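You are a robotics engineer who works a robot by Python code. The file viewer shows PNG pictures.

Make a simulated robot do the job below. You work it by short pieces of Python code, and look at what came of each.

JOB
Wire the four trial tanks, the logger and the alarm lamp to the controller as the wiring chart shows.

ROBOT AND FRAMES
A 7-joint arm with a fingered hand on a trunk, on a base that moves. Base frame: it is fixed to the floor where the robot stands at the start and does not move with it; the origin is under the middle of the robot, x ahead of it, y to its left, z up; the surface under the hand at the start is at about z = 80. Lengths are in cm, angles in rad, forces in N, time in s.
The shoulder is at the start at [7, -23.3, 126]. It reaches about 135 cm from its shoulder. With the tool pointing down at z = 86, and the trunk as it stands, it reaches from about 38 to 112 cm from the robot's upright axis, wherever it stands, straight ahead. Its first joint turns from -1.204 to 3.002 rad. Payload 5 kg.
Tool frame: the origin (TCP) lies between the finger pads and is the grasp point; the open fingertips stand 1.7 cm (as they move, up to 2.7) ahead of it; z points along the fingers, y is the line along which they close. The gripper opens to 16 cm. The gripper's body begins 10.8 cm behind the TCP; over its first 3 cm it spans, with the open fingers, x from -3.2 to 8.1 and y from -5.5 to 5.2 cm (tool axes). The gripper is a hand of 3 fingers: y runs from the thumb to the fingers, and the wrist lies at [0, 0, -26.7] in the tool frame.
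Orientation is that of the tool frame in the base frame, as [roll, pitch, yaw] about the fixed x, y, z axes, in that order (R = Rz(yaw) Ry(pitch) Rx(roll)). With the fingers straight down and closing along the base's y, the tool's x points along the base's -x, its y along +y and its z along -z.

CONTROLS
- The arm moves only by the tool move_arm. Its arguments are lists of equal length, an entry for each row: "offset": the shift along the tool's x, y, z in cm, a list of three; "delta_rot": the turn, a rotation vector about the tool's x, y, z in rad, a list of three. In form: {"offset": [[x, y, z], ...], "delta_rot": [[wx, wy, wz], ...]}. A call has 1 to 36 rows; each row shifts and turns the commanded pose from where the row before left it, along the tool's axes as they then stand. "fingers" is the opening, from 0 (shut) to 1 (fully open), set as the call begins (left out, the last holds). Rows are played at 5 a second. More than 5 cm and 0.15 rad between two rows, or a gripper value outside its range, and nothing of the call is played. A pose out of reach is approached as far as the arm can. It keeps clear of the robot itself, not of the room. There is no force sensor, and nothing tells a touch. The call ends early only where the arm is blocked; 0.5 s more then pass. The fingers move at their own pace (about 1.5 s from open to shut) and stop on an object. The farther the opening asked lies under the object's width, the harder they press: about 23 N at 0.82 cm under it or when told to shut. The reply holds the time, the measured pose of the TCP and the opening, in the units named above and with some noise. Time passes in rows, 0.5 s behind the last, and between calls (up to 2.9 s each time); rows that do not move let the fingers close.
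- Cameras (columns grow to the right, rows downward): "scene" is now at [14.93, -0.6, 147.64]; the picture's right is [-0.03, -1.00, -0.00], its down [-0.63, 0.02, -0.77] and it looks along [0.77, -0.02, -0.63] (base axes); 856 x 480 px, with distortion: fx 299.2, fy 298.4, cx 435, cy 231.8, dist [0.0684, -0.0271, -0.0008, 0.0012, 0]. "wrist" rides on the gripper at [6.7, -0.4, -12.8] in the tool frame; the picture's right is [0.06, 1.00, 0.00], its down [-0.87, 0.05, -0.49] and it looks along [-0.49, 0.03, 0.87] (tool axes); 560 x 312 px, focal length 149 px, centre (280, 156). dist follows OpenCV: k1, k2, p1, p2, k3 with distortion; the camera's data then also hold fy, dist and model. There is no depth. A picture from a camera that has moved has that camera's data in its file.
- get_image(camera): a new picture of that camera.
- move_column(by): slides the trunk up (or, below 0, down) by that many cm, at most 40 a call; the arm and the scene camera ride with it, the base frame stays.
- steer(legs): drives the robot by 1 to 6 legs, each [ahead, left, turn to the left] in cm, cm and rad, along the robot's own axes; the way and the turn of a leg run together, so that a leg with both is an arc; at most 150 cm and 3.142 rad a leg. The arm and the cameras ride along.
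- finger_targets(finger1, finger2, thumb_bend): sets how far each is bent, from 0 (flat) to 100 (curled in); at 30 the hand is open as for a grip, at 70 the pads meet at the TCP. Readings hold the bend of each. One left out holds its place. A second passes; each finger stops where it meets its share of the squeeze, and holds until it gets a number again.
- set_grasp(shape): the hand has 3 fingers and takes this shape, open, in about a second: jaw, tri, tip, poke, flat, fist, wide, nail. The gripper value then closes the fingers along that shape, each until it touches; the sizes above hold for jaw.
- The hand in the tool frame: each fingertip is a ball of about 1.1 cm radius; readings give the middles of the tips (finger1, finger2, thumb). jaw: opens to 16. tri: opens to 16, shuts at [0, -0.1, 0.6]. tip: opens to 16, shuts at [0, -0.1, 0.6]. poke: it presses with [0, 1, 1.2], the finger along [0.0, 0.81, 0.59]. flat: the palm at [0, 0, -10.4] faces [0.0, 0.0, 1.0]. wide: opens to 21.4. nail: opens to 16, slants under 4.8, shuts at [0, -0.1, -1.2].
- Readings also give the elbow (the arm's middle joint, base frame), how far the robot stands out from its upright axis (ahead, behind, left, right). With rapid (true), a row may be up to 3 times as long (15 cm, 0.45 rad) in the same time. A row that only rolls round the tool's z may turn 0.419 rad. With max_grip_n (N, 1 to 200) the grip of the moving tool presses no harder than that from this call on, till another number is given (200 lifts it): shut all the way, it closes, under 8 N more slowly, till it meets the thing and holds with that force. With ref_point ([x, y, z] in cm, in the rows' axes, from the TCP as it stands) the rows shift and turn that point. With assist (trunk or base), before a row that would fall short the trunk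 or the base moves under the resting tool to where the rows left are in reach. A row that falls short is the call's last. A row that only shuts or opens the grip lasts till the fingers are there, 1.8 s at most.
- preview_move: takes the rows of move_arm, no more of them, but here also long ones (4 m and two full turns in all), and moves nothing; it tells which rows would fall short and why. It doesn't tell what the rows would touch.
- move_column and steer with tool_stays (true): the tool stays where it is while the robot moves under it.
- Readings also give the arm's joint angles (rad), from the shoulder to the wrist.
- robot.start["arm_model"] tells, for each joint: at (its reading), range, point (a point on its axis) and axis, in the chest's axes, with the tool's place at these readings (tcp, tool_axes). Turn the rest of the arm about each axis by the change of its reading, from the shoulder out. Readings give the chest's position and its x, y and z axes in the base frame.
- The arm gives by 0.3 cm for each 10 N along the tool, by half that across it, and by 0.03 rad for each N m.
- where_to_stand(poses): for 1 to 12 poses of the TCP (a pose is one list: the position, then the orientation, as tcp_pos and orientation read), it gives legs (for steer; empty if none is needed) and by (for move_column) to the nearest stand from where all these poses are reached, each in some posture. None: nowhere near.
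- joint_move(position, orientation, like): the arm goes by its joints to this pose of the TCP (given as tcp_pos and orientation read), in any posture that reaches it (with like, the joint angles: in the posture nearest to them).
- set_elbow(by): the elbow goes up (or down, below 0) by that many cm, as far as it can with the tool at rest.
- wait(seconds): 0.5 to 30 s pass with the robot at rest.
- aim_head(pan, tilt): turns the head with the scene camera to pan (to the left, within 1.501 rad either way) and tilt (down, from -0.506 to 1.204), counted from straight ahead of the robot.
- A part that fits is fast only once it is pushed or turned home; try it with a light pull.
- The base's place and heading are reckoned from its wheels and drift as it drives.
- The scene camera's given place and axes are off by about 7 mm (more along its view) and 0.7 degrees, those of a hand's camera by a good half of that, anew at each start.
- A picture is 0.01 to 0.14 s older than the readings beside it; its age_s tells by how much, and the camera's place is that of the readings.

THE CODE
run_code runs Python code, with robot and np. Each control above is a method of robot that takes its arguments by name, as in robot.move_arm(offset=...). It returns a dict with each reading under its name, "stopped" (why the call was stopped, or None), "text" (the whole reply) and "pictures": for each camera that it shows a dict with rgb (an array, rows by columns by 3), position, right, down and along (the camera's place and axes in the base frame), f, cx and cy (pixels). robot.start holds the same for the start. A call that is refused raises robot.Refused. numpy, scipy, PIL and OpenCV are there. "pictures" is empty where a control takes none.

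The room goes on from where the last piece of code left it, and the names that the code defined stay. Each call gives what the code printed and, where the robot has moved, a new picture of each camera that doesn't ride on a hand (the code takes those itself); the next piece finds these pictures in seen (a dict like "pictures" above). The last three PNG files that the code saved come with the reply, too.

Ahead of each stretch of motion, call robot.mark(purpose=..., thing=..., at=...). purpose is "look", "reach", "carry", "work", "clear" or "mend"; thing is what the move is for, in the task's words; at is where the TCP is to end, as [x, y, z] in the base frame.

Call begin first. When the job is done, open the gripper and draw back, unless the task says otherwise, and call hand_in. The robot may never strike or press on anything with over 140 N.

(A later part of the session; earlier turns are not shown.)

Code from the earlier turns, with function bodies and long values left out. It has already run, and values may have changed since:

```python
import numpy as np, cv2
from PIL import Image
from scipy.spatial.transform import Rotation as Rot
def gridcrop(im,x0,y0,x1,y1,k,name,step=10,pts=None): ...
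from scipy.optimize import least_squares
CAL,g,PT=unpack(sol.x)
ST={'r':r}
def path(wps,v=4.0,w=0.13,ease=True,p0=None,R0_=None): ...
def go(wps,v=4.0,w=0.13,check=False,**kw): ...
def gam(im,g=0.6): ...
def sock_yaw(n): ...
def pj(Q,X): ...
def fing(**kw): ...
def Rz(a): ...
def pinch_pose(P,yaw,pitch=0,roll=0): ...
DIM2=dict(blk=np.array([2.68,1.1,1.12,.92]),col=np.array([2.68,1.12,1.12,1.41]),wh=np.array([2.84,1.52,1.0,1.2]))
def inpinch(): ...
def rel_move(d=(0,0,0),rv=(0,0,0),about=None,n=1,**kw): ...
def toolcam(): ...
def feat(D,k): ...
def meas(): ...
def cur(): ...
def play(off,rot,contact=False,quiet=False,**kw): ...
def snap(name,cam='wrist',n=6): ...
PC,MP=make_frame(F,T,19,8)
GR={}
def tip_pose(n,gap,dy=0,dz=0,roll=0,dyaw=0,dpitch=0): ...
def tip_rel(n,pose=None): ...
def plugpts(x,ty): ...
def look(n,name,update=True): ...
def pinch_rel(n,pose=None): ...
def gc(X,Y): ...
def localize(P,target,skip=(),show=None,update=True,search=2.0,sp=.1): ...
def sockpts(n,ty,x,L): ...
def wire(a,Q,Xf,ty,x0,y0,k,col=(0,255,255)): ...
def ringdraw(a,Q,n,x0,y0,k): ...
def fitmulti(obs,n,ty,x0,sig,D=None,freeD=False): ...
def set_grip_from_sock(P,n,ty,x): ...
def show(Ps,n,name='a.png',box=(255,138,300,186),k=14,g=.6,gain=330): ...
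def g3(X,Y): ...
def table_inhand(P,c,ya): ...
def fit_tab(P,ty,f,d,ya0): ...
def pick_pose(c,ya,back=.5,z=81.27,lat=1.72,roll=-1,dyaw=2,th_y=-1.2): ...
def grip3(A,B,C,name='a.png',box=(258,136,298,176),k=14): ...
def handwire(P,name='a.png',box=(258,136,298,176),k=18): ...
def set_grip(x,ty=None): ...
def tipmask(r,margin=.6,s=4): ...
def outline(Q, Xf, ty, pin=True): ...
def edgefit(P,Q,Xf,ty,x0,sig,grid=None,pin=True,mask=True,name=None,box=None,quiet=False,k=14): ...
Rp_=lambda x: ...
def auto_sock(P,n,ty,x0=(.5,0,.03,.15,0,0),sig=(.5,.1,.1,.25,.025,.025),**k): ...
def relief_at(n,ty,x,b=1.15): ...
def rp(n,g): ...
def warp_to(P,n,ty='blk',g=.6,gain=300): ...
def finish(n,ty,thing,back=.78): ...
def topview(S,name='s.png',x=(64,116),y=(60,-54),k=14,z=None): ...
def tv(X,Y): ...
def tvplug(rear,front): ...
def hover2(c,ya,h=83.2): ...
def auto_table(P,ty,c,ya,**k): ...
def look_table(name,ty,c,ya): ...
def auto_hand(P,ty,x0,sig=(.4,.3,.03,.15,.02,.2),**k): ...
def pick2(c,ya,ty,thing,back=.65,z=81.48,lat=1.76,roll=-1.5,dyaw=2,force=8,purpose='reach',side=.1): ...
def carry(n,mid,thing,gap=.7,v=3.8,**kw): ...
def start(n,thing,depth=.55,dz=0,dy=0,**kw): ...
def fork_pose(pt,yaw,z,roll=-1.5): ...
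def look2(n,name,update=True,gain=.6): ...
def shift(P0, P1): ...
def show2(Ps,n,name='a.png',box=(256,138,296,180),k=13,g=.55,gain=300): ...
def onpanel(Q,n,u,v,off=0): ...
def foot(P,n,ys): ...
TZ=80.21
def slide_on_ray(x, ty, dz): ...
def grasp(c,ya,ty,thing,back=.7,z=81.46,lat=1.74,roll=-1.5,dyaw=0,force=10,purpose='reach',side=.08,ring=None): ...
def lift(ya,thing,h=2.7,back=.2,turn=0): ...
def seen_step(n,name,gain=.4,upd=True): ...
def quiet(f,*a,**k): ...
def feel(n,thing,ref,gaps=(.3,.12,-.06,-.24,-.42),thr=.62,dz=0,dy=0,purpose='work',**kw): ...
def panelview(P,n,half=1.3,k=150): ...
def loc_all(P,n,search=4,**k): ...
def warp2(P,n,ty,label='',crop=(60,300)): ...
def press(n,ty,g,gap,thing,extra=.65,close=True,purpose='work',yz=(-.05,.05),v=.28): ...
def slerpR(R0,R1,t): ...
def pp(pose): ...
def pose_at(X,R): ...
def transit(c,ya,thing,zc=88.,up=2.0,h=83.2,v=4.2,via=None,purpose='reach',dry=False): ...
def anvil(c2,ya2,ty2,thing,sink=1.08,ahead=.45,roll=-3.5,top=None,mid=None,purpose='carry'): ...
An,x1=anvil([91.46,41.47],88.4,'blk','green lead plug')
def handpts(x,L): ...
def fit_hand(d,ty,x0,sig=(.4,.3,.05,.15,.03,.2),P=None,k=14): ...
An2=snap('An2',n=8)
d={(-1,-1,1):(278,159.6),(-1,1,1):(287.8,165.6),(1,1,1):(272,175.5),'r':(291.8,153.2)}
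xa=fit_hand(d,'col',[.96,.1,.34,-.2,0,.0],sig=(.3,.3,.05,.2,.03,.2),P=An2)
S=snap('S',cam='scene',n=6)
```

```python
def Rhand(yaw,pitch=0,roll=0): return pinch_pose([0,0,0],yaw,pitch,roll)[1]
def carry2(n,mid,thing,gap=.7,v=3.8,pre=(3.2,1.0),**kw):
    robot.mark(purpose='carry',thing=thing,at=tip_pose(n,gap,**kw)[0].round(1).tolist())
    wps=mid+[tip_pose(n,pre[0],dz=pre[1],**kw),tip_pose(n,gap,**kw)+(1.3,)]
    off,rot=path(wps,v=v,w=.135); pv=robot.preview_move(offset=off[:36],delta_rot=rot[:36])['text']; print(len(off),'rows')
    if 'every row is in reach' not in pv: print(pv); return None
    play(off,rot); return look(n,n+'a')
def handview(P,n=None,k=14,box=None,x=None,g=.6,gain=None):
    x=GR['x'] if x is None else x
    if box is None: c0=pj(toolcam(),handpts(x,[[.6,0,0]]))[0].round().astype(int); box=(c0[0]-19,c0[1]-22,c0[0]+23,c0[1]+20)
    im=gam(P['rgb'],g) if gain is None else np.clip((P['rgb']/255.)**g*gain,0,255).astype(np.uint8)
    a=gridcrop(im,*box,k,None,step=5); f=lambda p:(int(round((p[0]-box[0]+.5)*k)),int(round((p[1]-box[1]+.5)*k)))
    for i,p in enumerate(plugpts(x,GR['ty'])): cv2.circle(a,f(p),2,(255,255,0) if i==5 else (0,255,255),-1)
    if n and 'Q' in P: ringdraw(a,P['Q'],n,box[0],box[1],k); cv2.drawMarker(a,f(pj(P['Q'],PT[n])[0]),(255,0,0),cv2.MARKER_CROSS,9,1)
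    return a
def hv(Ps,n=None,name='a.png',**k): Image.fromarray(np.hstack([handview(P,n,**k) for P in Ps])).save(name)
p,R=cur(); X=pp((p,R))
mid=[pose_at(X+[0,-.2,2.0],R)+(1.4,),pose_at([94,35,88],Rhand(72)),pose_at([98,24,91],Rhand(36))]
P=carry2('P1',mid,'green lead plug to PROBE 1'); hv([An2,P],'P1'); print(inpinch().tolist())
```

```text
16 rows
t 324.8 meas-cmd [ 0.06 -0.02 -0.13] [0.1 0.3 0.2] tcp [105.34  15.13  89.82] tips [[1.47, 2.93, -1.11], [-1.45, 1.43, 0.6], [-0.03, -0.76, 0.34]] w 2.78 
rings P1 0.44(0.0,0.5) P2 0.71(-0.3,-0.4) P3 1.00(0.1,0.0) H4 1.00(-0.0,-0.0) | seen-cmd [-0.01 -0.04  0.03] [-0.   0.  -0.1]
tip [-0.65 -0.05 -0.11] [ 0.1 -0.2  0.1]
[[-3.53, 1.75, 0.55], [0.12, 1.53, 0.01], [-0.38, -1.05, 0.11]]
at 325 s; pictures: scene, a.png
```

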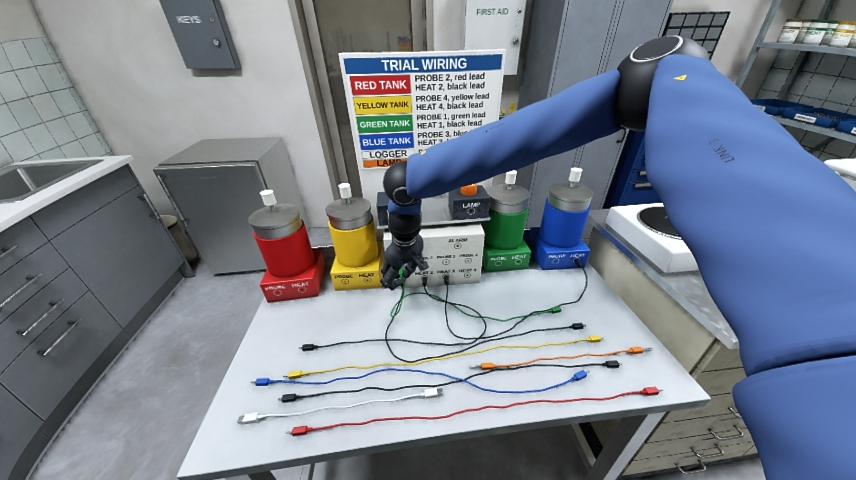

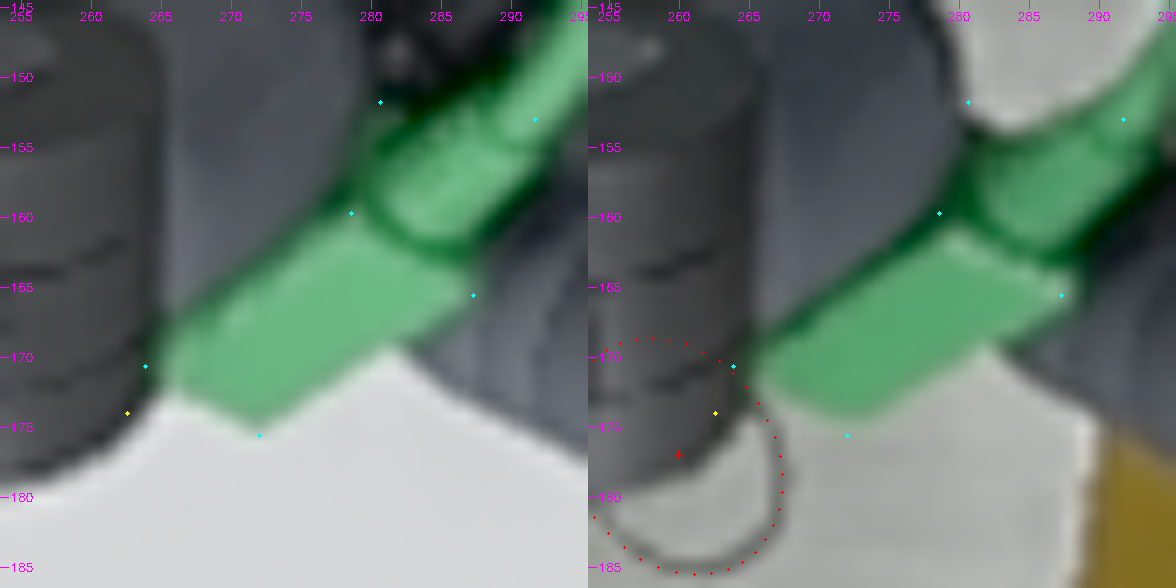

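```python
def to_piv(x):
    R=Rot.from_euler('ZYX',[x[3],-x[4],0]).as_matrix(); s=x[0]/R[0,0]; p=x[:3]-s*R[:,0]; return np.r_[s,p[1],p[2],x[3:]]
def from_piv(q):
    R=Rot.from_euler('ZYX',[q[3],-q[4],0]).as_matrix(); return np.r_[np.array([0,q[1],q[2]])+q[0]*R[:,0],q[3:]]
def refit(d,P=None,sig=(.06,.2,.04,.1,.08,.15),ty=None,k=14):
    ty=ty or GR['ty']; D=DIM2[ty]; L=np.array([feat(D,k_) for k_ in d]); U=np.array(list(d.values())); q0=to_piv(GR['x'])
    s=least_squares(lambda q:np.r_[((pj(toolcam(),handpts(from_piv(q),L))-U)/.4).ravel(),(q-q0)/np.array(sig)],q0); x=from_piv(s.x); sd=np.sqrt(np.diag(np.linalg.inv(s.jac.T@s.jac)))
    print('in hand',x[:3].round(2),np.degrees(x[3:]).round(1),'piv change',(s.x-q0)[:3].round(2),'sd',sd[:3].round(2),np.degrees(sd[3:]).round(1),'res',(s.fun[:-6]*.4).round(1))
    if P is not None:
        c0=pj(toolcam(),handpts(x,[[0,0,0]]))[0].round().astype(int); box=(c0[0]-19,c0[1]-21,c0[0]+19,c0[1]+21)
        P['fitim']=wire(gridcrop(gam(P['rgb'],.6),*box,k,None,step=5),toolcam(),lambda L:handpts(x,L),ty,box[0],box[1],k)
    return x
P=snap('P1b',n=16); localize(P,'P1',update=False)
x=refit({(-1,-1,1):(279.3,160.2),(-1,1,1):(288.8,165.5),(1,1,1):(272.5,174.9),'r':(292.3,153.3)},P)
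Image.fromarray(np.hstack([gridcrop(gam(P['rgb'],.6),260,147,298,181,24,None,step=5),cv2.resize(P['fitim'],None,fx=816/588,fy=816/588)[:816]])).save('a.png')
```

```text
rings P1 0.44(0.0,0.4) P2 0.70(-0.2,-0.4) P3 1.00(0.1,0.0) H4 1.00(-0.0,0.0) | seen-cmd [ 0.01  0.   -0.  ] [-0.  0. -0.]
in hand [0.79 0.18 0.31] [-13.1  -1.9  -3. ] piv change [-0.03  0.04 -0.01] sd [0.04 0.04 0.03] [1.  1.2 2.9] res [ 0.2  0.2 -0.6  0.   0.1  0.1  0.2 -0.1]
at 325 s; pictures: a.png
```

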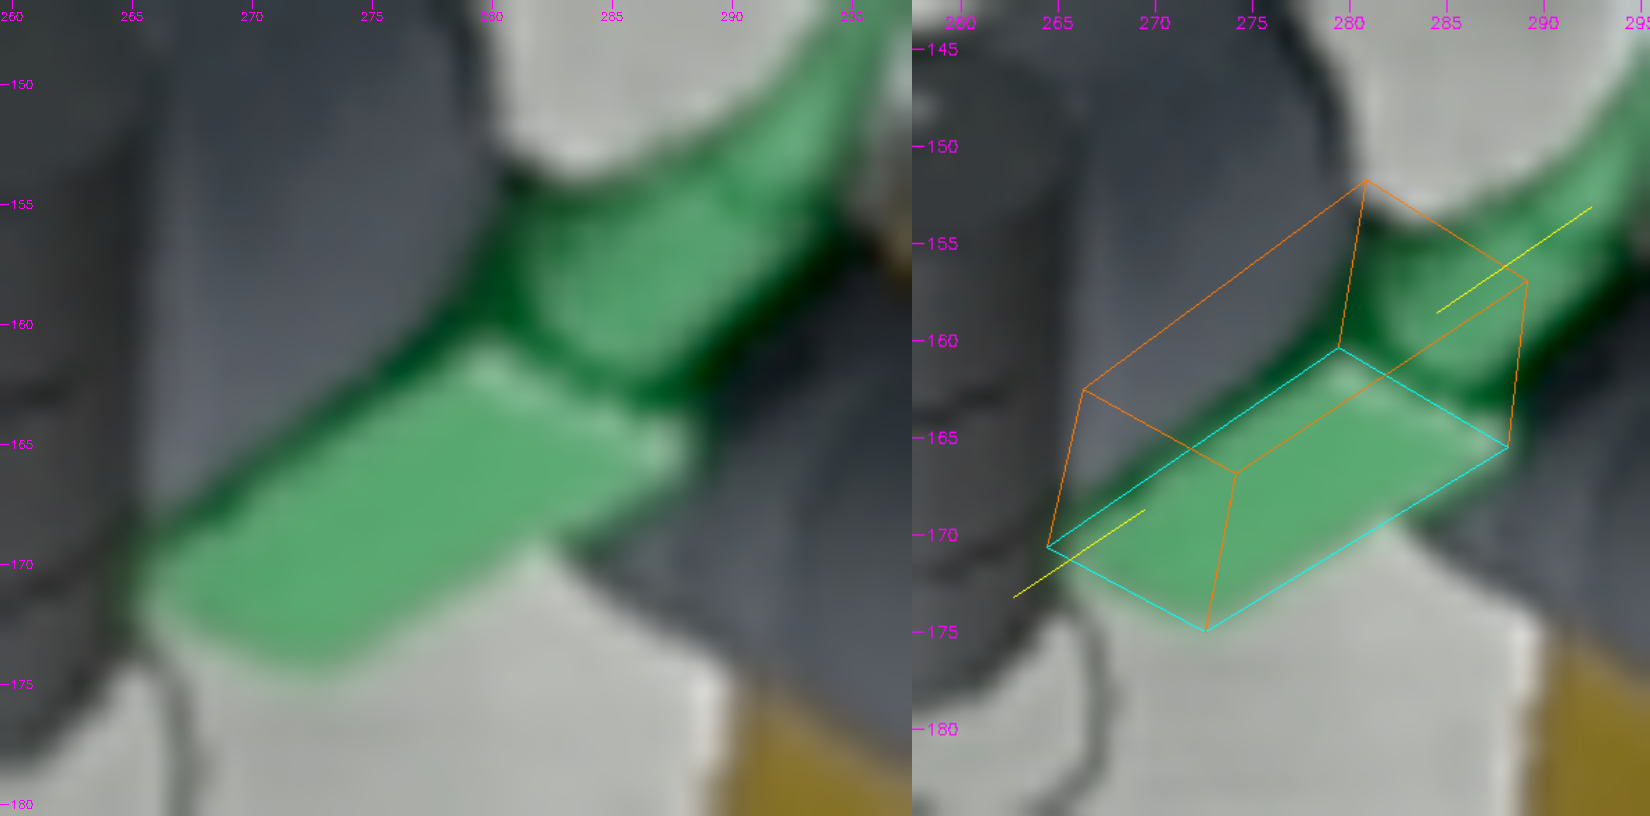

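```python
set_grip(x,'col'); Pref=P
def probe(n,thing,depth=.3,dy=0,dz=0,pre=.25,purpose='work',ref=None,v=.28,**kw):
    robot.mark(purpose=purpose,thing=thing,at=tip_pose(n,-depth,**kw)[0].round(1).tolist())
    w=[tip_pose(n,pre,dy=dy,dz=dz,**kw)+(.45,)] if pre is not None else []
    go(w+[tip_pose(n,-depth,dy=dy,dz=dz,**kw)+(v,)],contact=True)
    P=snap(n+'c',n=10); pose=localize(P,n,update=False,search=4,sp=.2); m=np.mean([tip_rel(n,meas())[0] for _ in range(3)],0)
    print('tip cmd',tip_rel(n)[0],'seen',*tip_rel(n,pose),'meas',m.round(2),inpinch().tolist())
    if ref is not None: shift(ref,P)
    return P
P=probe('P1','green lead plug into PROBE 1',ref=Pref); hv([Pref,P],'P1')
```

```text
tip in pinch [ 3.47 -0.44  0.22]
t 326.2 meas-cmd [0.02 0.08 0.05] [ 0.1 -0.3 -0.3] tcp [106.34  15.06  89.94] tips [[1.47, 2.93, -1.11], [-1.45, 1.43, 0.6], [-0.03, -0.76, 0.34]] w 2.73 
rings P1 0.28(-0.1,0.6) P2 1.00(0.0,0.0) P3 1.00(0.0,-0.1) H4 0.76(-0.1,0.0) | seen-cmd [-0.04  0.06  0.05] [ 0.1  0.  -0.1]
tip cmd [0.3 0.  0. ] seen [0.26 0.05 0.05] [-0.1 -0.   0.1] meas [0.32 0.06 0.07] [[-3.53, 1.75, 0.55], [0.12, 1.53, 0.01], [-0.38, -1.05, 0.11]]
plug shift px [0.25  0.125] match 0.99
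at 326 s; pictures: scene, a.png
```

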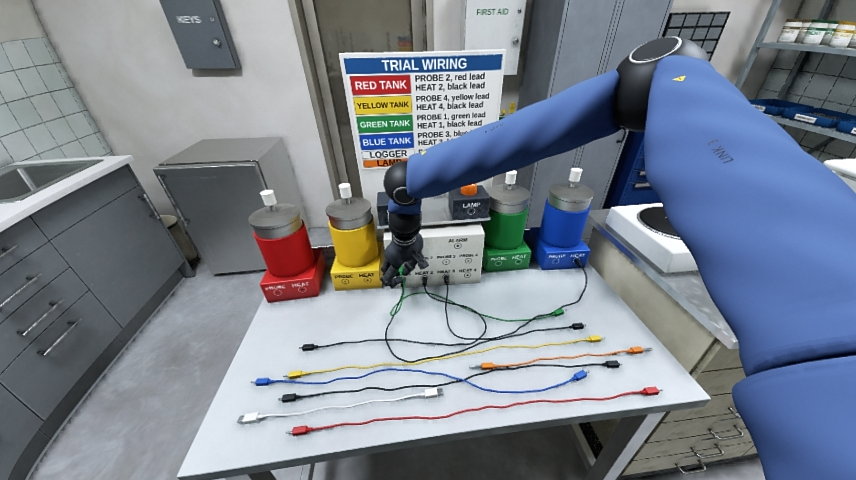

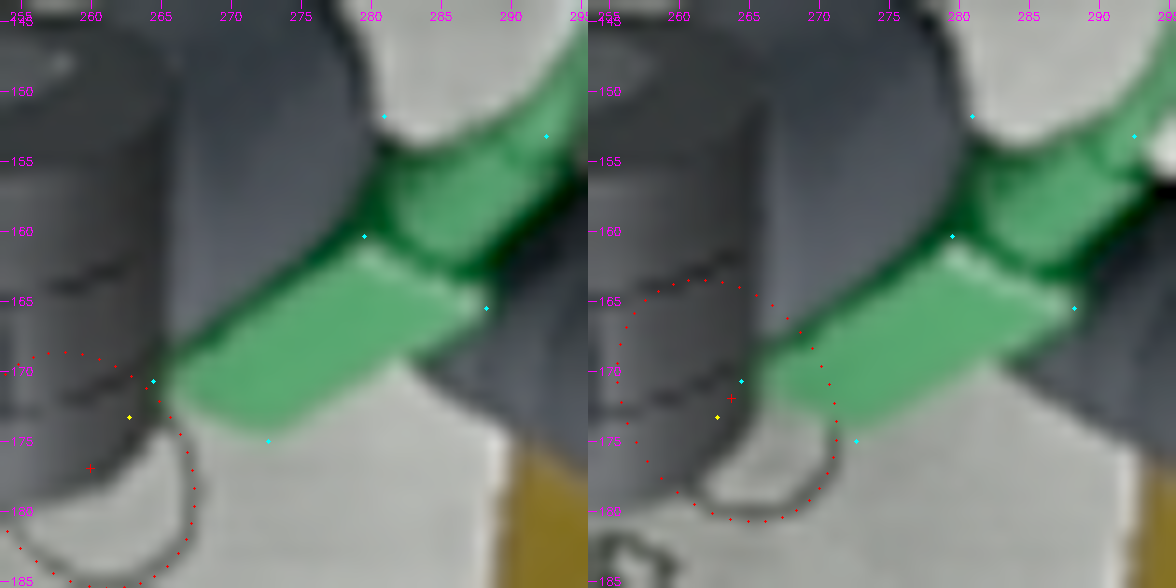

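```python
P1_=P; ST['cmd']=(cur()[0]+.5*(P['true'][0]-cur()[0]),cur()[1])
P=probe('P1','green lead plug into PROBE 1',depth=1.05,pre=None,ref=Pref); hv([P1_,P],'P1')
```

```text
t 327.3 meas-cmd [-0.09 -0.04 -0.11] [ 0.1 -0.2 -0.1] tcp [107.08  15.02  89.94] tips [[1.47, 2.93, -1.11], [-1.45, 1.56, 0.76], [-0.02, -0.75, 0.25]] w 2.68 
rings P2 1.00(-0.0,0.0) P3 1.00(0.0,-0.0) | seen-cmd [-0.16  0.02 -0.09] [ 0.1  0.  -0. ]
tip cmd [1.05 0.   0.  ] seen [ 0.89  0.01 -0.09] [-0.  -0.   0.1] meas [ 0.97 -0.06 -0.1 ] [[-3.53, 1.75, 0.55], [0.12, 1.64, -0.16], [-0.42, -1.04, 0.19]]
plug shift px [ 1.5   -0.125] match 0.97
at 327 s; pictures: scene, a.png
```

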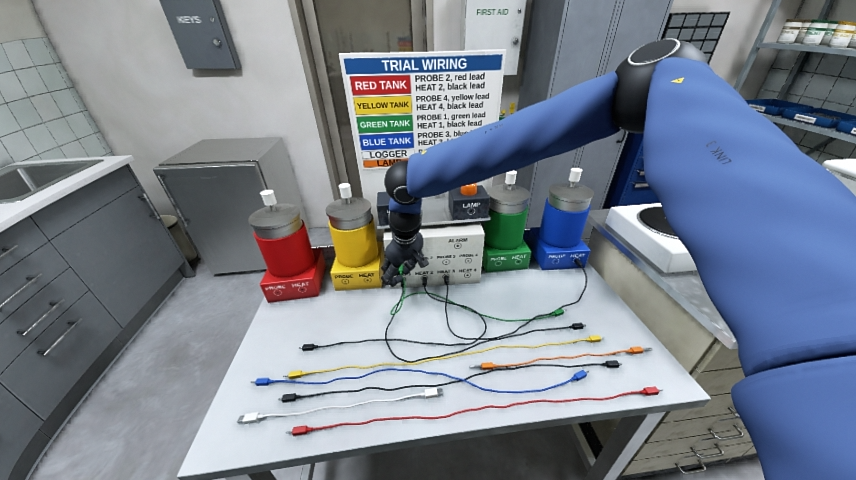

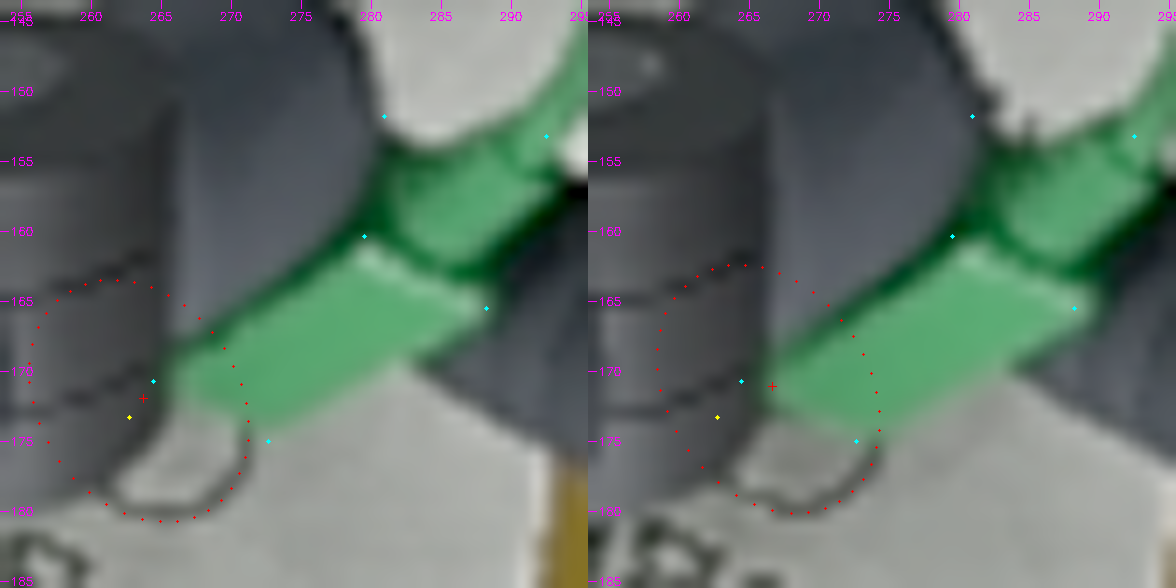

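```python
robot.mark(purpose='reach',thing='strain relief of the green lead plug in PROBE 1',at=rp('P1',[-4.4,0,0])[0].round(1).tolist())
fing(finger2=65,thumb_bend=68.5)
P=snap('P1e',n=12); localize(P,'P1',update=False,search=4); print(pinch_rel('P1'),pinch_rel('P1',P['true']),inpinch().tolist())
def sockview(P,n,k=14,x=None,ty=None,g=.6,gain=290):
    c=pj(P['Q'],PT[n]+Rz(np.degrees(sock_yaw(n)))@np.array([-2.2,0,0]))[0].round().astype(int); box=(c[0]-24,c[1]-21,c[0]+22,c[1]+21)
    a=gridcrop(np.clip((P['rgb']/255.)**g*gain,0,255).astype(np.uint8),*box,k,None,step=5); ringdraw(a,P['Q'],n,box[0],box[1],k)
    if x is not None: wire(a,P['Q'],lambda L:sockpts(n,ty,x,L),ty,box[0],box[1],k)
    return a
def sv(P,n,ty,name='a.png',**k):
    a=sockview(P,n,ty=ty,**k); w=warp2(P,n,ty,n,crop=(0,360)); w=np.vstack([w,np.zeros((a.shape[0]-w.shape[0],360,3),np.uint8)]); Image.fromarray(np.hstack([a,w])).save(name)
sv(P,'P1','col')
```

```text
t 328.2 bend [65.0, 65.0, 68.0] tips [[1.47, 2.93, -1.11], [-1.56, 2.11, 0.61], [-0.08, -1.75, 0.6]] d 4.13 
rings P1 0.48(-0.1,0.4) P2 1.00(0.0,-0.0) P3 1.00(-0.0,-0.0) | seen-cmd [-0.05  0.03  0.  ] [ 0.2  0.1 -0.2]
[-2.42 -0.36 -0.34] [-2.47 -0.33 -0.33] [[-3.53, 1.75, 0.55], [-0.03, 2.19, -0.05], [0.12, -1.94, 0.01]]
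at 328 s; pictures: scene, a.png
```

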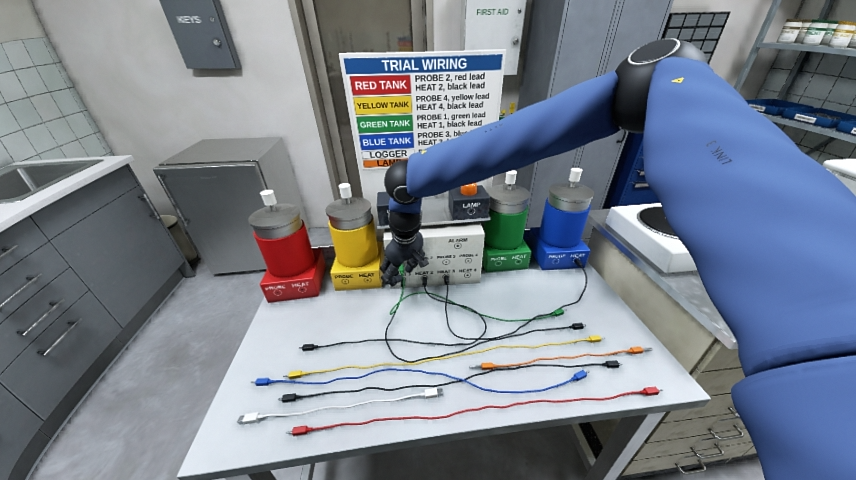

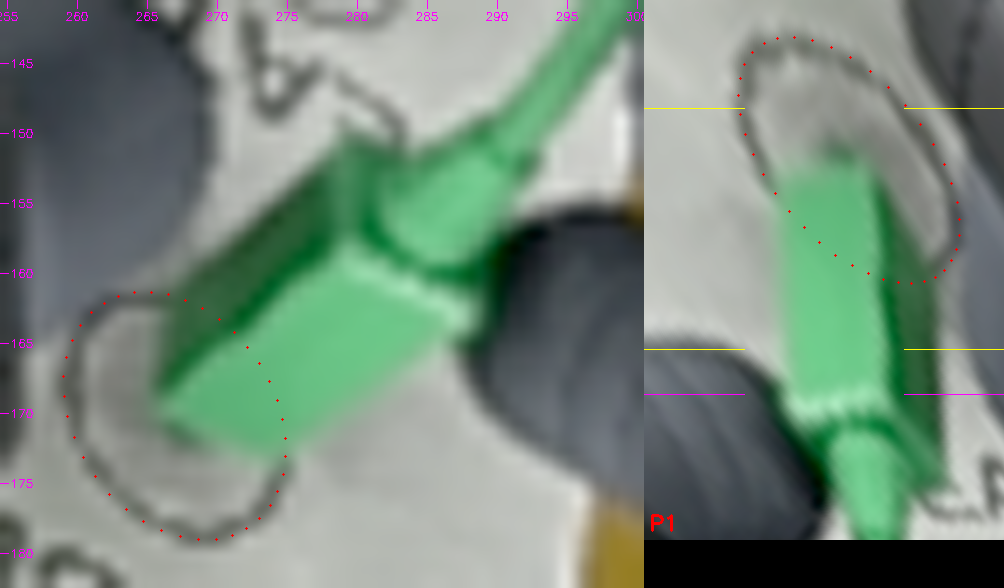

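```python
x=fitmulti([(P,{(-1,-1,1):(278.8,158.3),(-1,1,1):(288.5,163.5),(1,1,1):(274.3,173.5),(1,-1,1):(265.8,169.5),(-1,-1,-1):(279.3,149.8),'r':(291.5,150)})],'P1','col',[.6,0,0,0,0,0],[.5,.1,.05,.3,.04,.04])
g=relief_at('P1','col',x); print(g)
def to_relief(n,g,thing,P=None):
    if P is not None: ST['cmd']=(cur()[0]+.6*(P['true'][0]-cur()[0]),cur()[1])
    tg=rp(n,g); p,R=cur(); M=Rz(np.degrees(sock_yaw(n))); t=inpinch(); X0=pp((p,R)); X1=pp(tg)
    # keep the open fingertips evenly on both sides of the plug while passing its body
    Rm=slerpR(R,tg[1],.5); mid_y=(t[1,1]+t[2,1])/2; Xm=(X0+X1)/2; q=(Xm-PT[n])@M; q[1]=g[1]*.8-mid_y
    robot.mark(purpose='reach',thing='strain relief of '+thing,at=tg[0].round(1).tolist())
    go([pose_at(PT[n]+M@q,Rm),tg+(.6,)],v=.9,w=.08,contact=True,max_grip_n=200)
    P=snap(n+'j',n=8); loc_all(P,n,update=False); ST['cmd']=(cur()[0]+.6*(P['true'][0]-cur()[0]),cur()[1]); gp=pinch_rel(n); print(gp,inpinch().tolist())
    return P,np.array([gp[0],gp[1]-.14,gp[2]+.2])
P2,g2=to_relief('P1',g,'the green lead plug in PROBE 1',P); sv(P2,'P1','col',x=x)
```

```text
gap 0.75+-0.08 ypr [ 4.8 -1.5 -5.9] [0.7 1.1 1.8] off [ 0.01 -0.  ] [] tip,c,r [[0.65, 0.06, -0.02], [-2.09, -0.17, 0.05], [-4.62, -0.38, 0.12]] 
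  res [-0.   0.3 -0.1 -0.5 -0.  -0.1 -0.4  0.3  0.6 -0.3 -0.2  0.2]
[-4.566 -0.376  0.12 ]
t 329.8 meas-cmd [0.1  0.01 0.02] [-0.1 -0.1 -0.1] tcp [104.92  15.31  90.26] tips [[1.47, 2.93, -1.11], [-1.49, 1.97, 0.6], [0.01, -1.56, 0.47]] w 3.53 
rings P1 0.41(0.0,0.4) P2 0.68(-0.1,-0.2) P3 1.00(0.1,0.1) P4 1.00(0.1,-0.1) H4 0.98(-0.4,-0.0) | seen-cmd [-0.01 -0.02  0.  ] [-0.1  0.1 -0.1]
[-4.57 -0.25 -0.08] [[-3.53, 1.75, 0.55], [-0.05, 2.04, -0.04], [-0.07, -1.8, 0.08]]
at 330 s; pictures: scene, a.png
```

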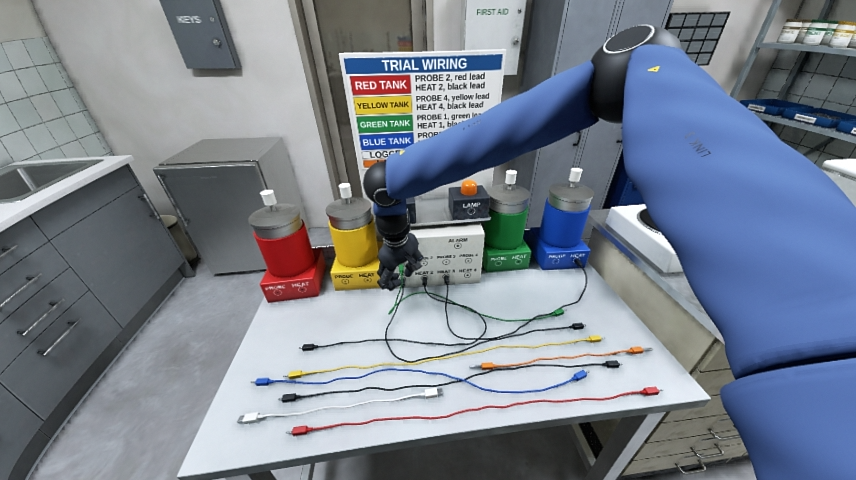

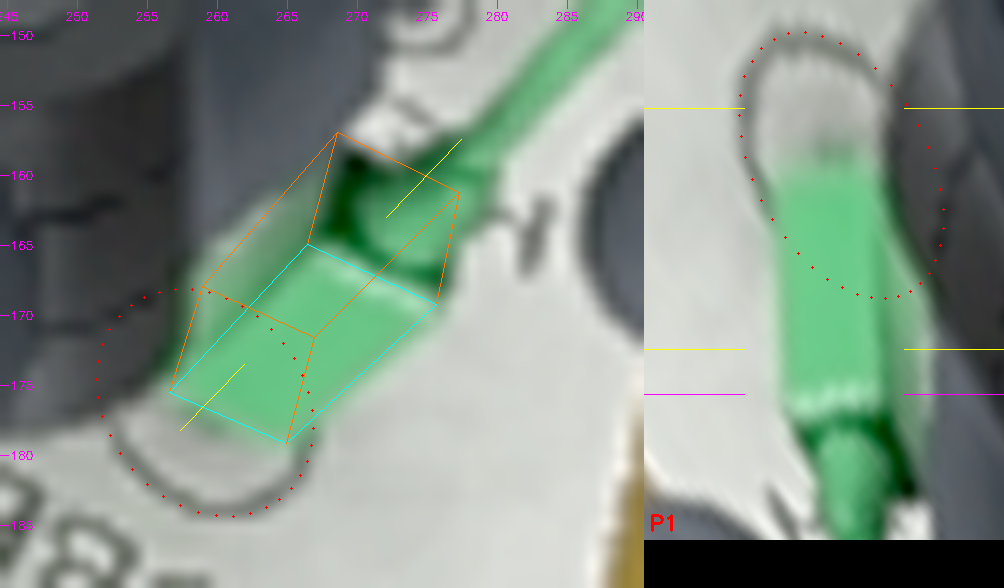

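```python
J0,J1=press('P1','col',g2,.75,'green lead plug in PROBE 1',extra=.7)
Image.fromarray(np.hstack([warp2(p_,'P1','col',l) for p_,l in ((P2,'before'),(J0,'J0'),(J1,'J1'))])).save('b.png')
```

```text
t 331.0 bend [65.0, 71.0, 69.0] tips [[1.47, 2.93, -1.11], [-1.43, 0.79, 0.41], [0.06, -1.08, 0.38]] d 2.39 
rings P1 0.35(0.1,0.3) P2 0.73(0.0,-0.2) P3 1.00(0.0,0.0) P4 1.00(0.1,-0.0) H2 0.60(-0.2,0.3) H4 0.99(-0.4,-0.1) | seen-cmd [-0.05  0.12 -0.03] [-0.1  0.1 -0. ]
t 332.9 meas-cmd [-0.47 -0.    0.01] [-0.2  0.1  0.2] tcp [106.38  15.57  90.19] tips [[1.47, 2.93, -1.11], [-1.52, 0.92, 0.42], [0.09, -1.02, 0.38]] w 2.93 
rings P2 1.00(0.1,0.0) P3 1.00(-0.1,0.0) P4 0.98(0.2,-0.0) H4 1.00(-0.2,-0.0) | seen-cmd [-0.32  0.03 -0.12] [-0.3  0.3 -0.1]
[[-3.53, 1.75, 0.55], [0.31, 1.08, 0.27], [-0.37, -1.33, 0.07]] [-3.12  0.09 -0.15] [-3.44  0.1  -0.28]
at 333 s; pictures: scene, b.png
```

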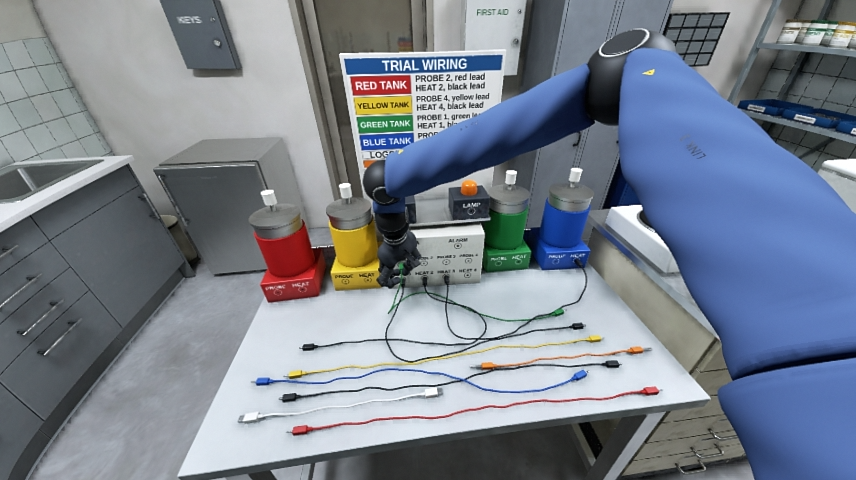

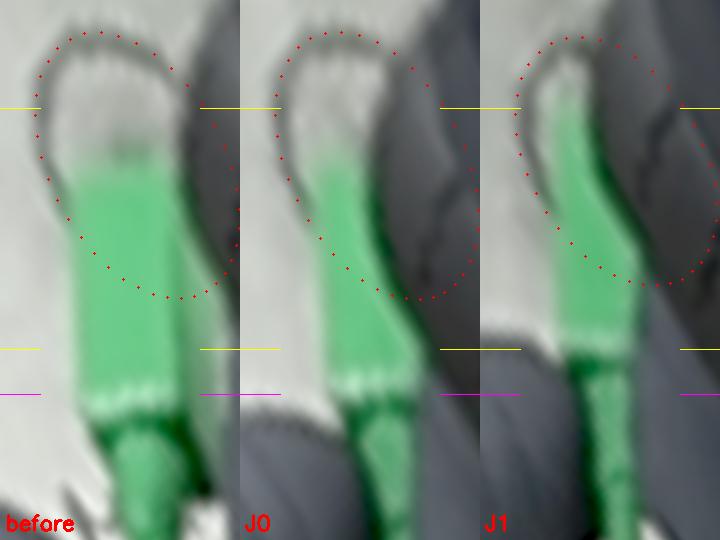

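```python
def fin(n,ty,thing,J1,back=.72):
    J2,J3=finish(n,ty,thing,back=back); quiet(loc_all,J2,n,update=False); quiet(loc_all,J3,n,update=False)
    Image.fromarray(np.hstack([warp2(p_,n,ty,l) for p_,l in ((J1,'pressed'),(J2,'pull'),(J3,'open'))])).save('b.png')
    S=snap('S',cam='scene',n=6); topview(S); return J3
J3=fin('P1','col','green lead plug in PROBE 1',J1)
```

```text
t 333.8 meas-cmd [ 0.04  0.06 -0.01] [-0.2 -0.   0.1] tcp [105.67  15.61  90.19] tips [[1.47, 2.93, -1.11], [-1.45, 0.73, 0.41], [0.04, -1.09, 0.45]] w 3.04 
rings P1 0.28(-0.0,0.3) P2 1.00(0.0,-0.0) P3 1.00(0.0,0.0) P4 1.00(0.1,0.0) H4 0.98(-0.4,-0.0) | seen-cmd [ 0.09  0.08 -0.05] [-0.1  0.1  0. ]
t 334.7 bend [65.0, 65.0, 69.0] tips [[1.47, 2.93, -1.11], [-1.5, 2.16, 0.63], [-0.06, -1.6, 0.56]] d 4.03 
rings P1 0.35(-0.1,0.3) P2 1.00(0.0,-0.0) P3 1.00(0.1,0.0) P4 1.00(0.1,-0.0) H4 1.00(-0.4,-0.0) | seen-cmd [ 0.04 -0.01  0.03] [-0.1 -0.  -0.2]
at 335 s; pictures: scene, b.png, s.png
```

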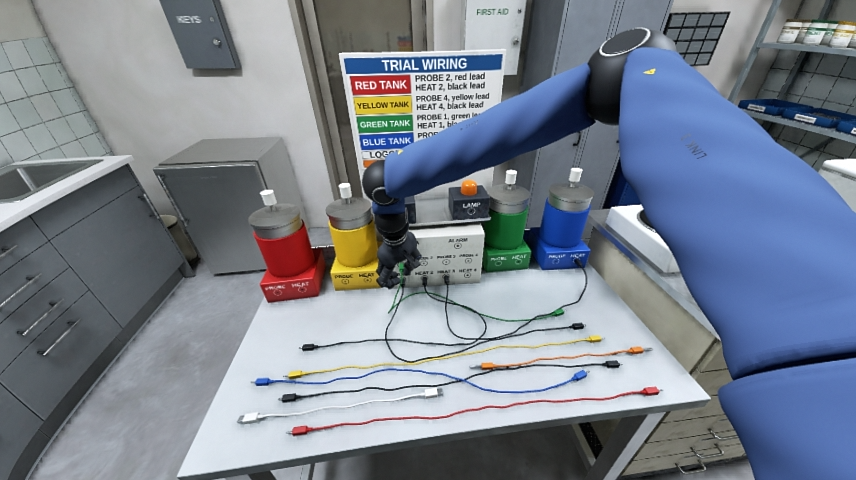

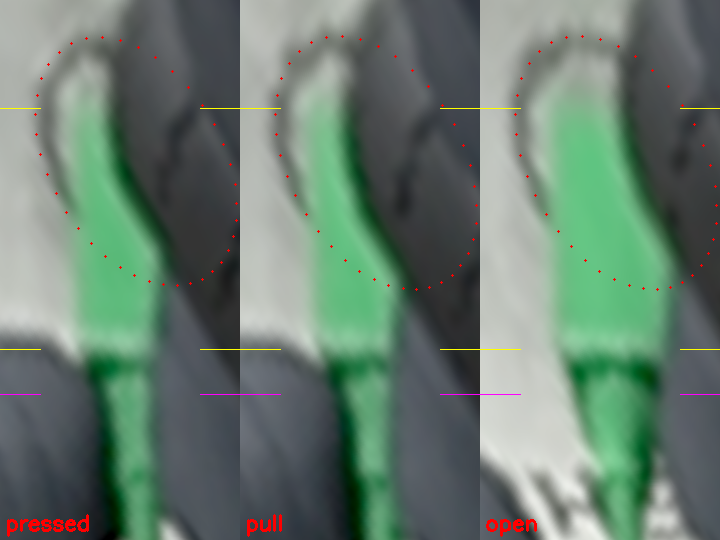

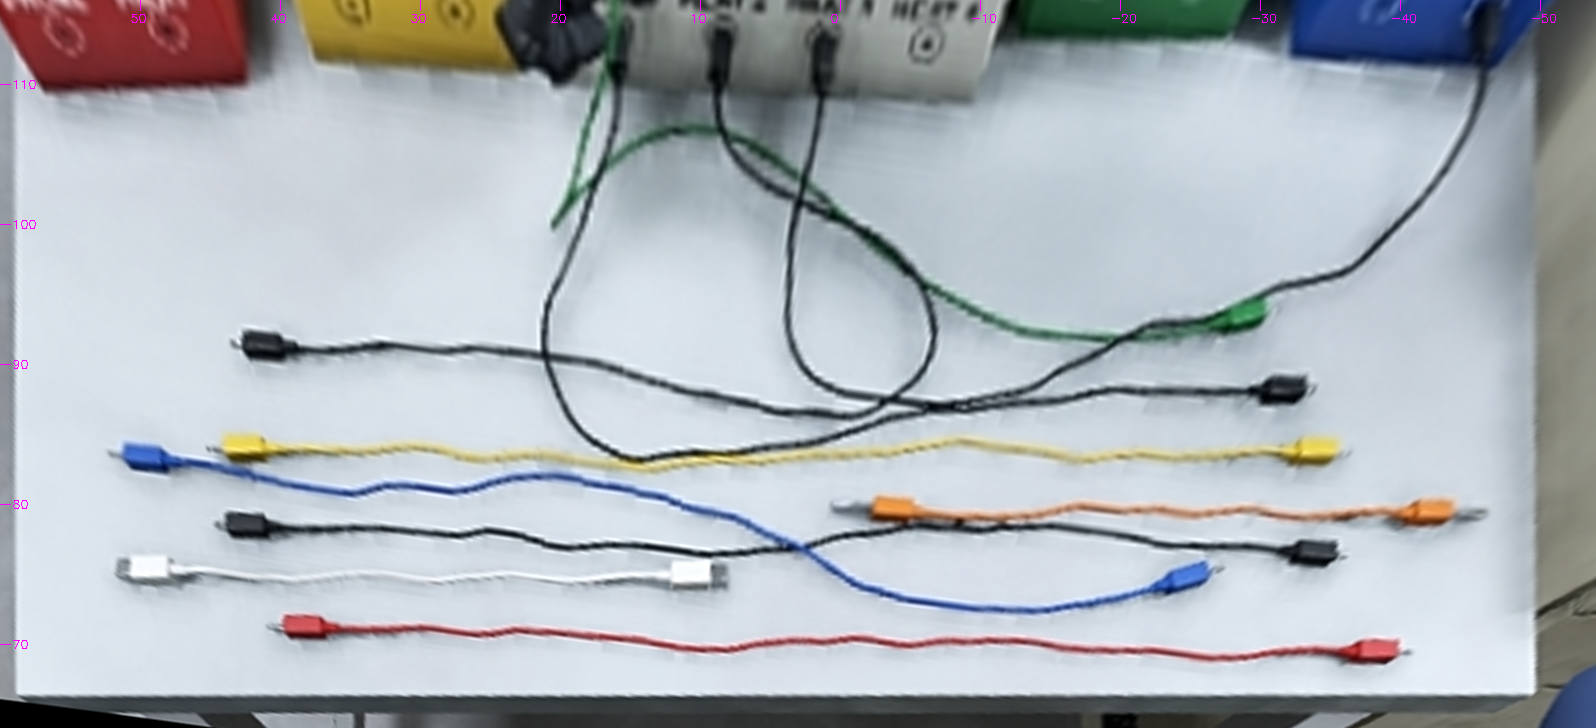

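```python
c=np.array([91.4,41.25,TZ+.5]); ya=89
if transit(c,ya,'free plug of the red heat lead',zc=93):
    P,c,ya=look_table('Kh','blk',c,ya); print(inpinch().tolist())
    Image.fromarray(cv2.resize(P['rgb'],None,fx=2,fy=2,interpolation=cv2.INTER_CUBIC)).save('b.png')
```

```text
15 rows
t 338.1 meas-cmd [ 0.05 -0.29 -0.05] [-0.1  0.2  0.3] tcp [92.31 39.66 83.39] tips [[1.47, 2.93, -1.11], [-1.43, 2.02, 0.65], [0.02, -1.41, 0.51]] w 3.33 
edges 61/73 rms 0.32 plug [91.36 41.33] yaw 87.4 sd [0.014 0.034 0.011]
[[-3.53, 1.75, 0.55], [-0.1, 2.06, -0.12], [-0.13, -1.66, 0.02]]
at 338 s; pictures: scene, a.png, b.png
```

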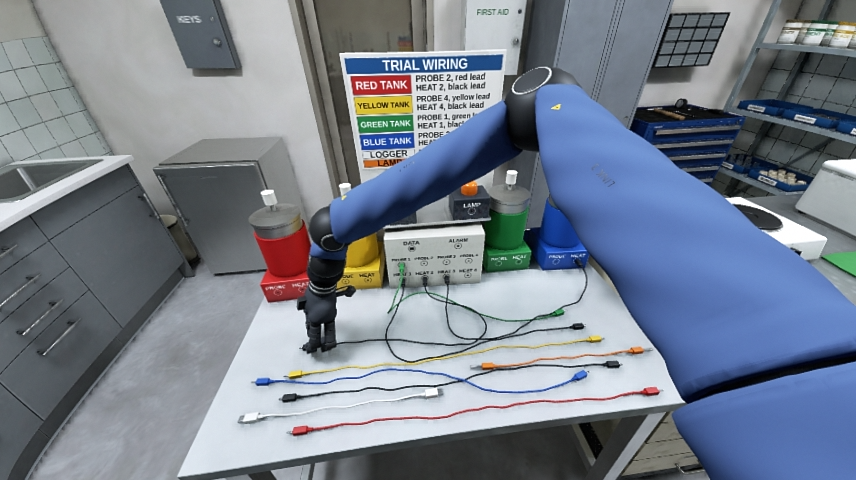

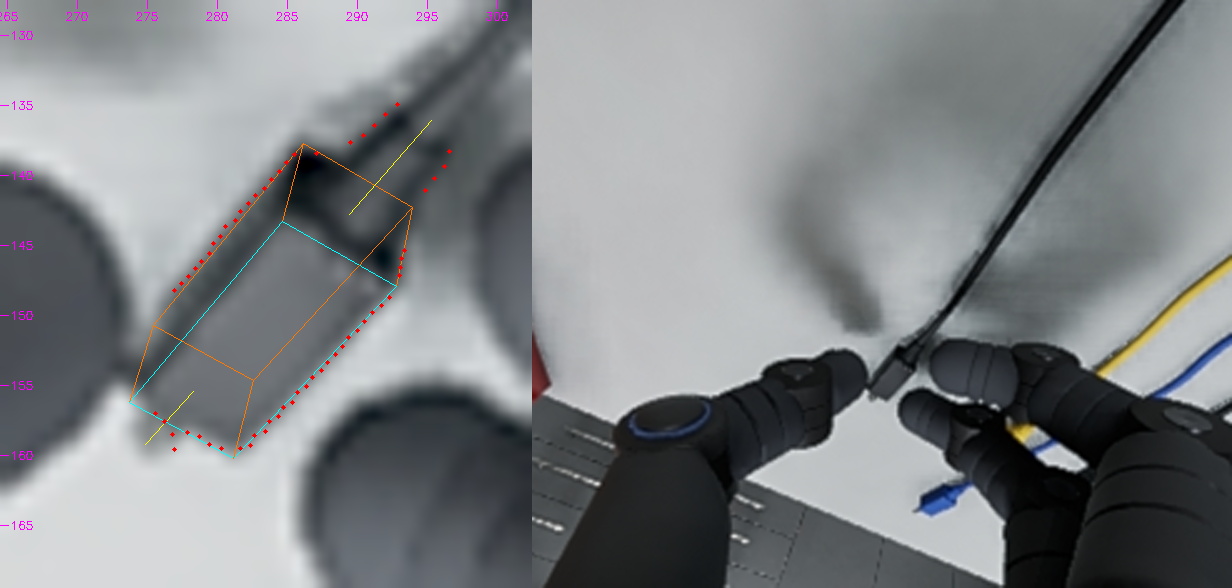

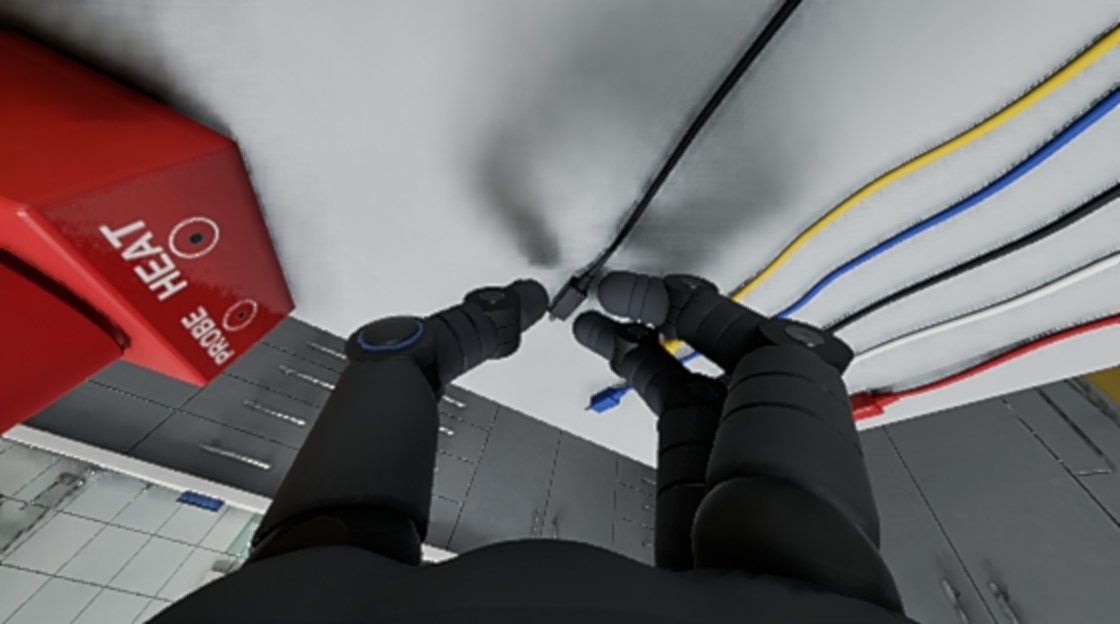

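```python
def grasp(c,ya,ty,thing,back=.7,z=81.47,lat=None,roll=-1.0,dyaw=1,force=8,purpose='reach',side=.08):
    lat=lat or 1.2+DIM2[ty][1]/2
    tg=pick_pose(c,ya,th_y=-1.38,back=back,z=z,lat=lat,roll=roll,dyaw=dyaw); l=Rz(ya)[:,1]
    robot.mark(purpose=purpose,thing=thing,at=tg[0].round(1).tolist())
    w=[(tg[0]-side*l+[0,0,1.0],tg[1])] if cur()[0][2]-tg[0][2]>1.4 else []
    go(w+[(tg[0]-side*.5*l+[0,0,.3],tg[1]),tg+(.3,)],v=.9,w=.08,contact=True,max_grip_n=force)
    pm,Rm=meas(); print('tips z',(pm+np.array(ST['r']['fingertips'])@Rm.T)[:,2])
    A=snap('g0'); fing(finger2=75); B=snap('g1',n=8); p,R=cur(); zs=[p[2],meas()[0][2]-.05,meas()[0][2]-.05]
    zp=TZ+DIM2[ty][2]/2-(np.mean(zs)+(R@PC)[2]); print('hand z',np.round(zs,2),'plug z in pinch %.2f'%zp,inpinch().tolist())
    x=auto_hand(B,ty,[back,-.1,zp,-.05,0,.05],sig=(.3,.2,.03,.1,.02,.15)); set_grip(x,ty)
    Image.fromarray(np.hstack([gridcrop(gam(p_['rgb'],.6),258,136,296,178,14,None,step=5) for p_ in (A,B)]+[B['fitim']])).save('a.png')
    return A,B,x
A,B,x=grasp(c,ya,'blk','free plug of the red heat lead',back=.68)
```

```text
t 339.1 meas-cmd [-0.02  0.15  0.  ] [ 0.1 -0.5  0.3] tcp [91.77 39.95 81.75] tips [[1.47, 2.93, -1.11], [-1.43, 2.02, 0.65], [0.02, -1.41, 0.51]] w 3.33 
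tips z [81.92  81.253 81.482]
t 340.2 bend [65.0, 70.0, 70.0] tips [[1.47, 2.93, -1.11], [-1.49, 1.27, 0.36], [-0.02, -1.52, 0.64]] d 3.17 
hand z [81.75 81.85 81.85] plug z in pinch -0.77 [[-3.53, 1.75, 0.55], [0.14, 1.39, 0.27], [-0.01, -1.75, -0.08]]
edges 38/74 rms 0.31 in hand [ 0.71 -0.06 -0.78] [-1.8 -0.3 12.3] sd [0.05 0.02 0.03] [0.9 1.2 2.6]
tip in pinch [ 2.96 -0.13 -0.79]
at 340 s; pictures: scene, a.png
```

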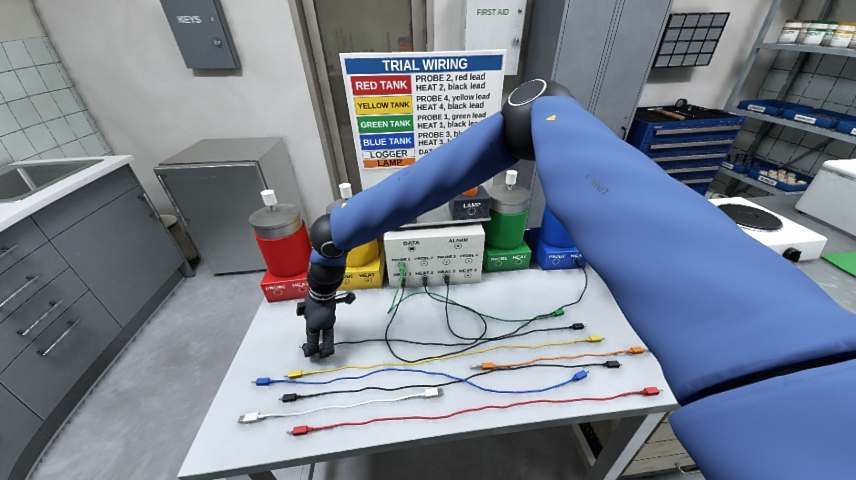

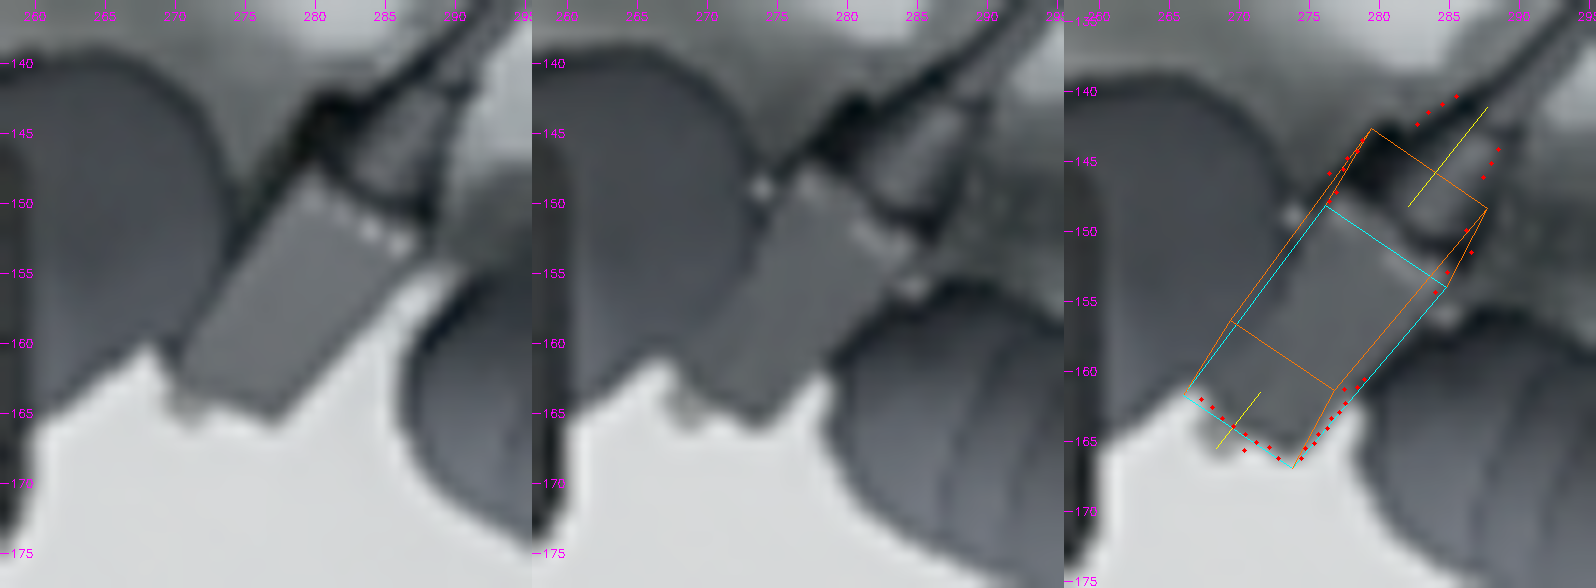

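```python
def anvil(c2,ya2,ty2,thing,zt=.1,ahead=.45,roll=-3.5,top=None,mid=None,purpose='carry',lift=True,v=3.0):
    x=GR['x']; H=DIM2[GR['ty']][2]; a=Rz(ya2)[:,0]; Rp=Rz(ya2-np.degrees(x[3]))@Rot.from_euler('x',roll,degrees=True).as_matrix(); R=Rp@MP.T
    sink=zt-x[2]+.04
    ctr=np.array([c2[0],c2[1],(top or TZ+DIM2[ty2][2])+H/2])+ahead*a; X=ctr-Rp@x[:3]; tg=pose_at(X-[0,0,sink],R)
    robot.mark(purpose=purpose,thing=thing+', firming the grip on the way',at=tg[0].round(1).tolist())
    p0,R0=cur(); X0=pp((p0,R0)); w=[]
    if lift: w=[pose_at(X0+[0,0,.5],R0)+(.5,),pose_at(X0+.08*(X-X0)*[1,1,0]+[0,0,1.9],slerpR(R0,R,.08))+(1.2,)]
    go(w+(mid or [])+[pose_at(X+[0,0,1.1],R),pose_at(X+[0,0,.2],R)+(.9,),tg+(.42,)],v=v,w=.12,contact=True,max_grip_n=200)
    P=snap('An',n=8); pz=np.mean([pp(meas())[2]-.05 for _ in range(4)]); zp=ctr[2]-pz; print('plug z in pinch %.2f'%zp,inpinch().tolist(),'lag %.2f'%(pz-X[2]+sink))
    x1=x.copy(); x1[2]=zp; x1[4]=0; x1[5]=np.radians(-roll); set_grip(x1); return P
An=anvil([84.0,42.6],90,'col','free plug of the red heat lead'); hv([An],box=(254,138,300,184),gain=300)
```

```text
t 342.7 meas-cmd [-0.14  0.15 -0.02] [ 0.2 -0.1  0.1] tcp [84.28 41.55 82.03] tips [[1.47, 2.93, -1.11], [-1.53, 1.02, 0.04], [-0.02, -1.52, 0.64]] w 3.28 
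plug z in pinch 0.21 [[-3.53, 1.75, 0.55], [0.16, 1.18, 0.62], [-0.01, -1.75, -0.08]] lag -0.07
tip in pinch [ 2.96 -0.13  0.21]
at 343 s; pictures: scene, a.png
```

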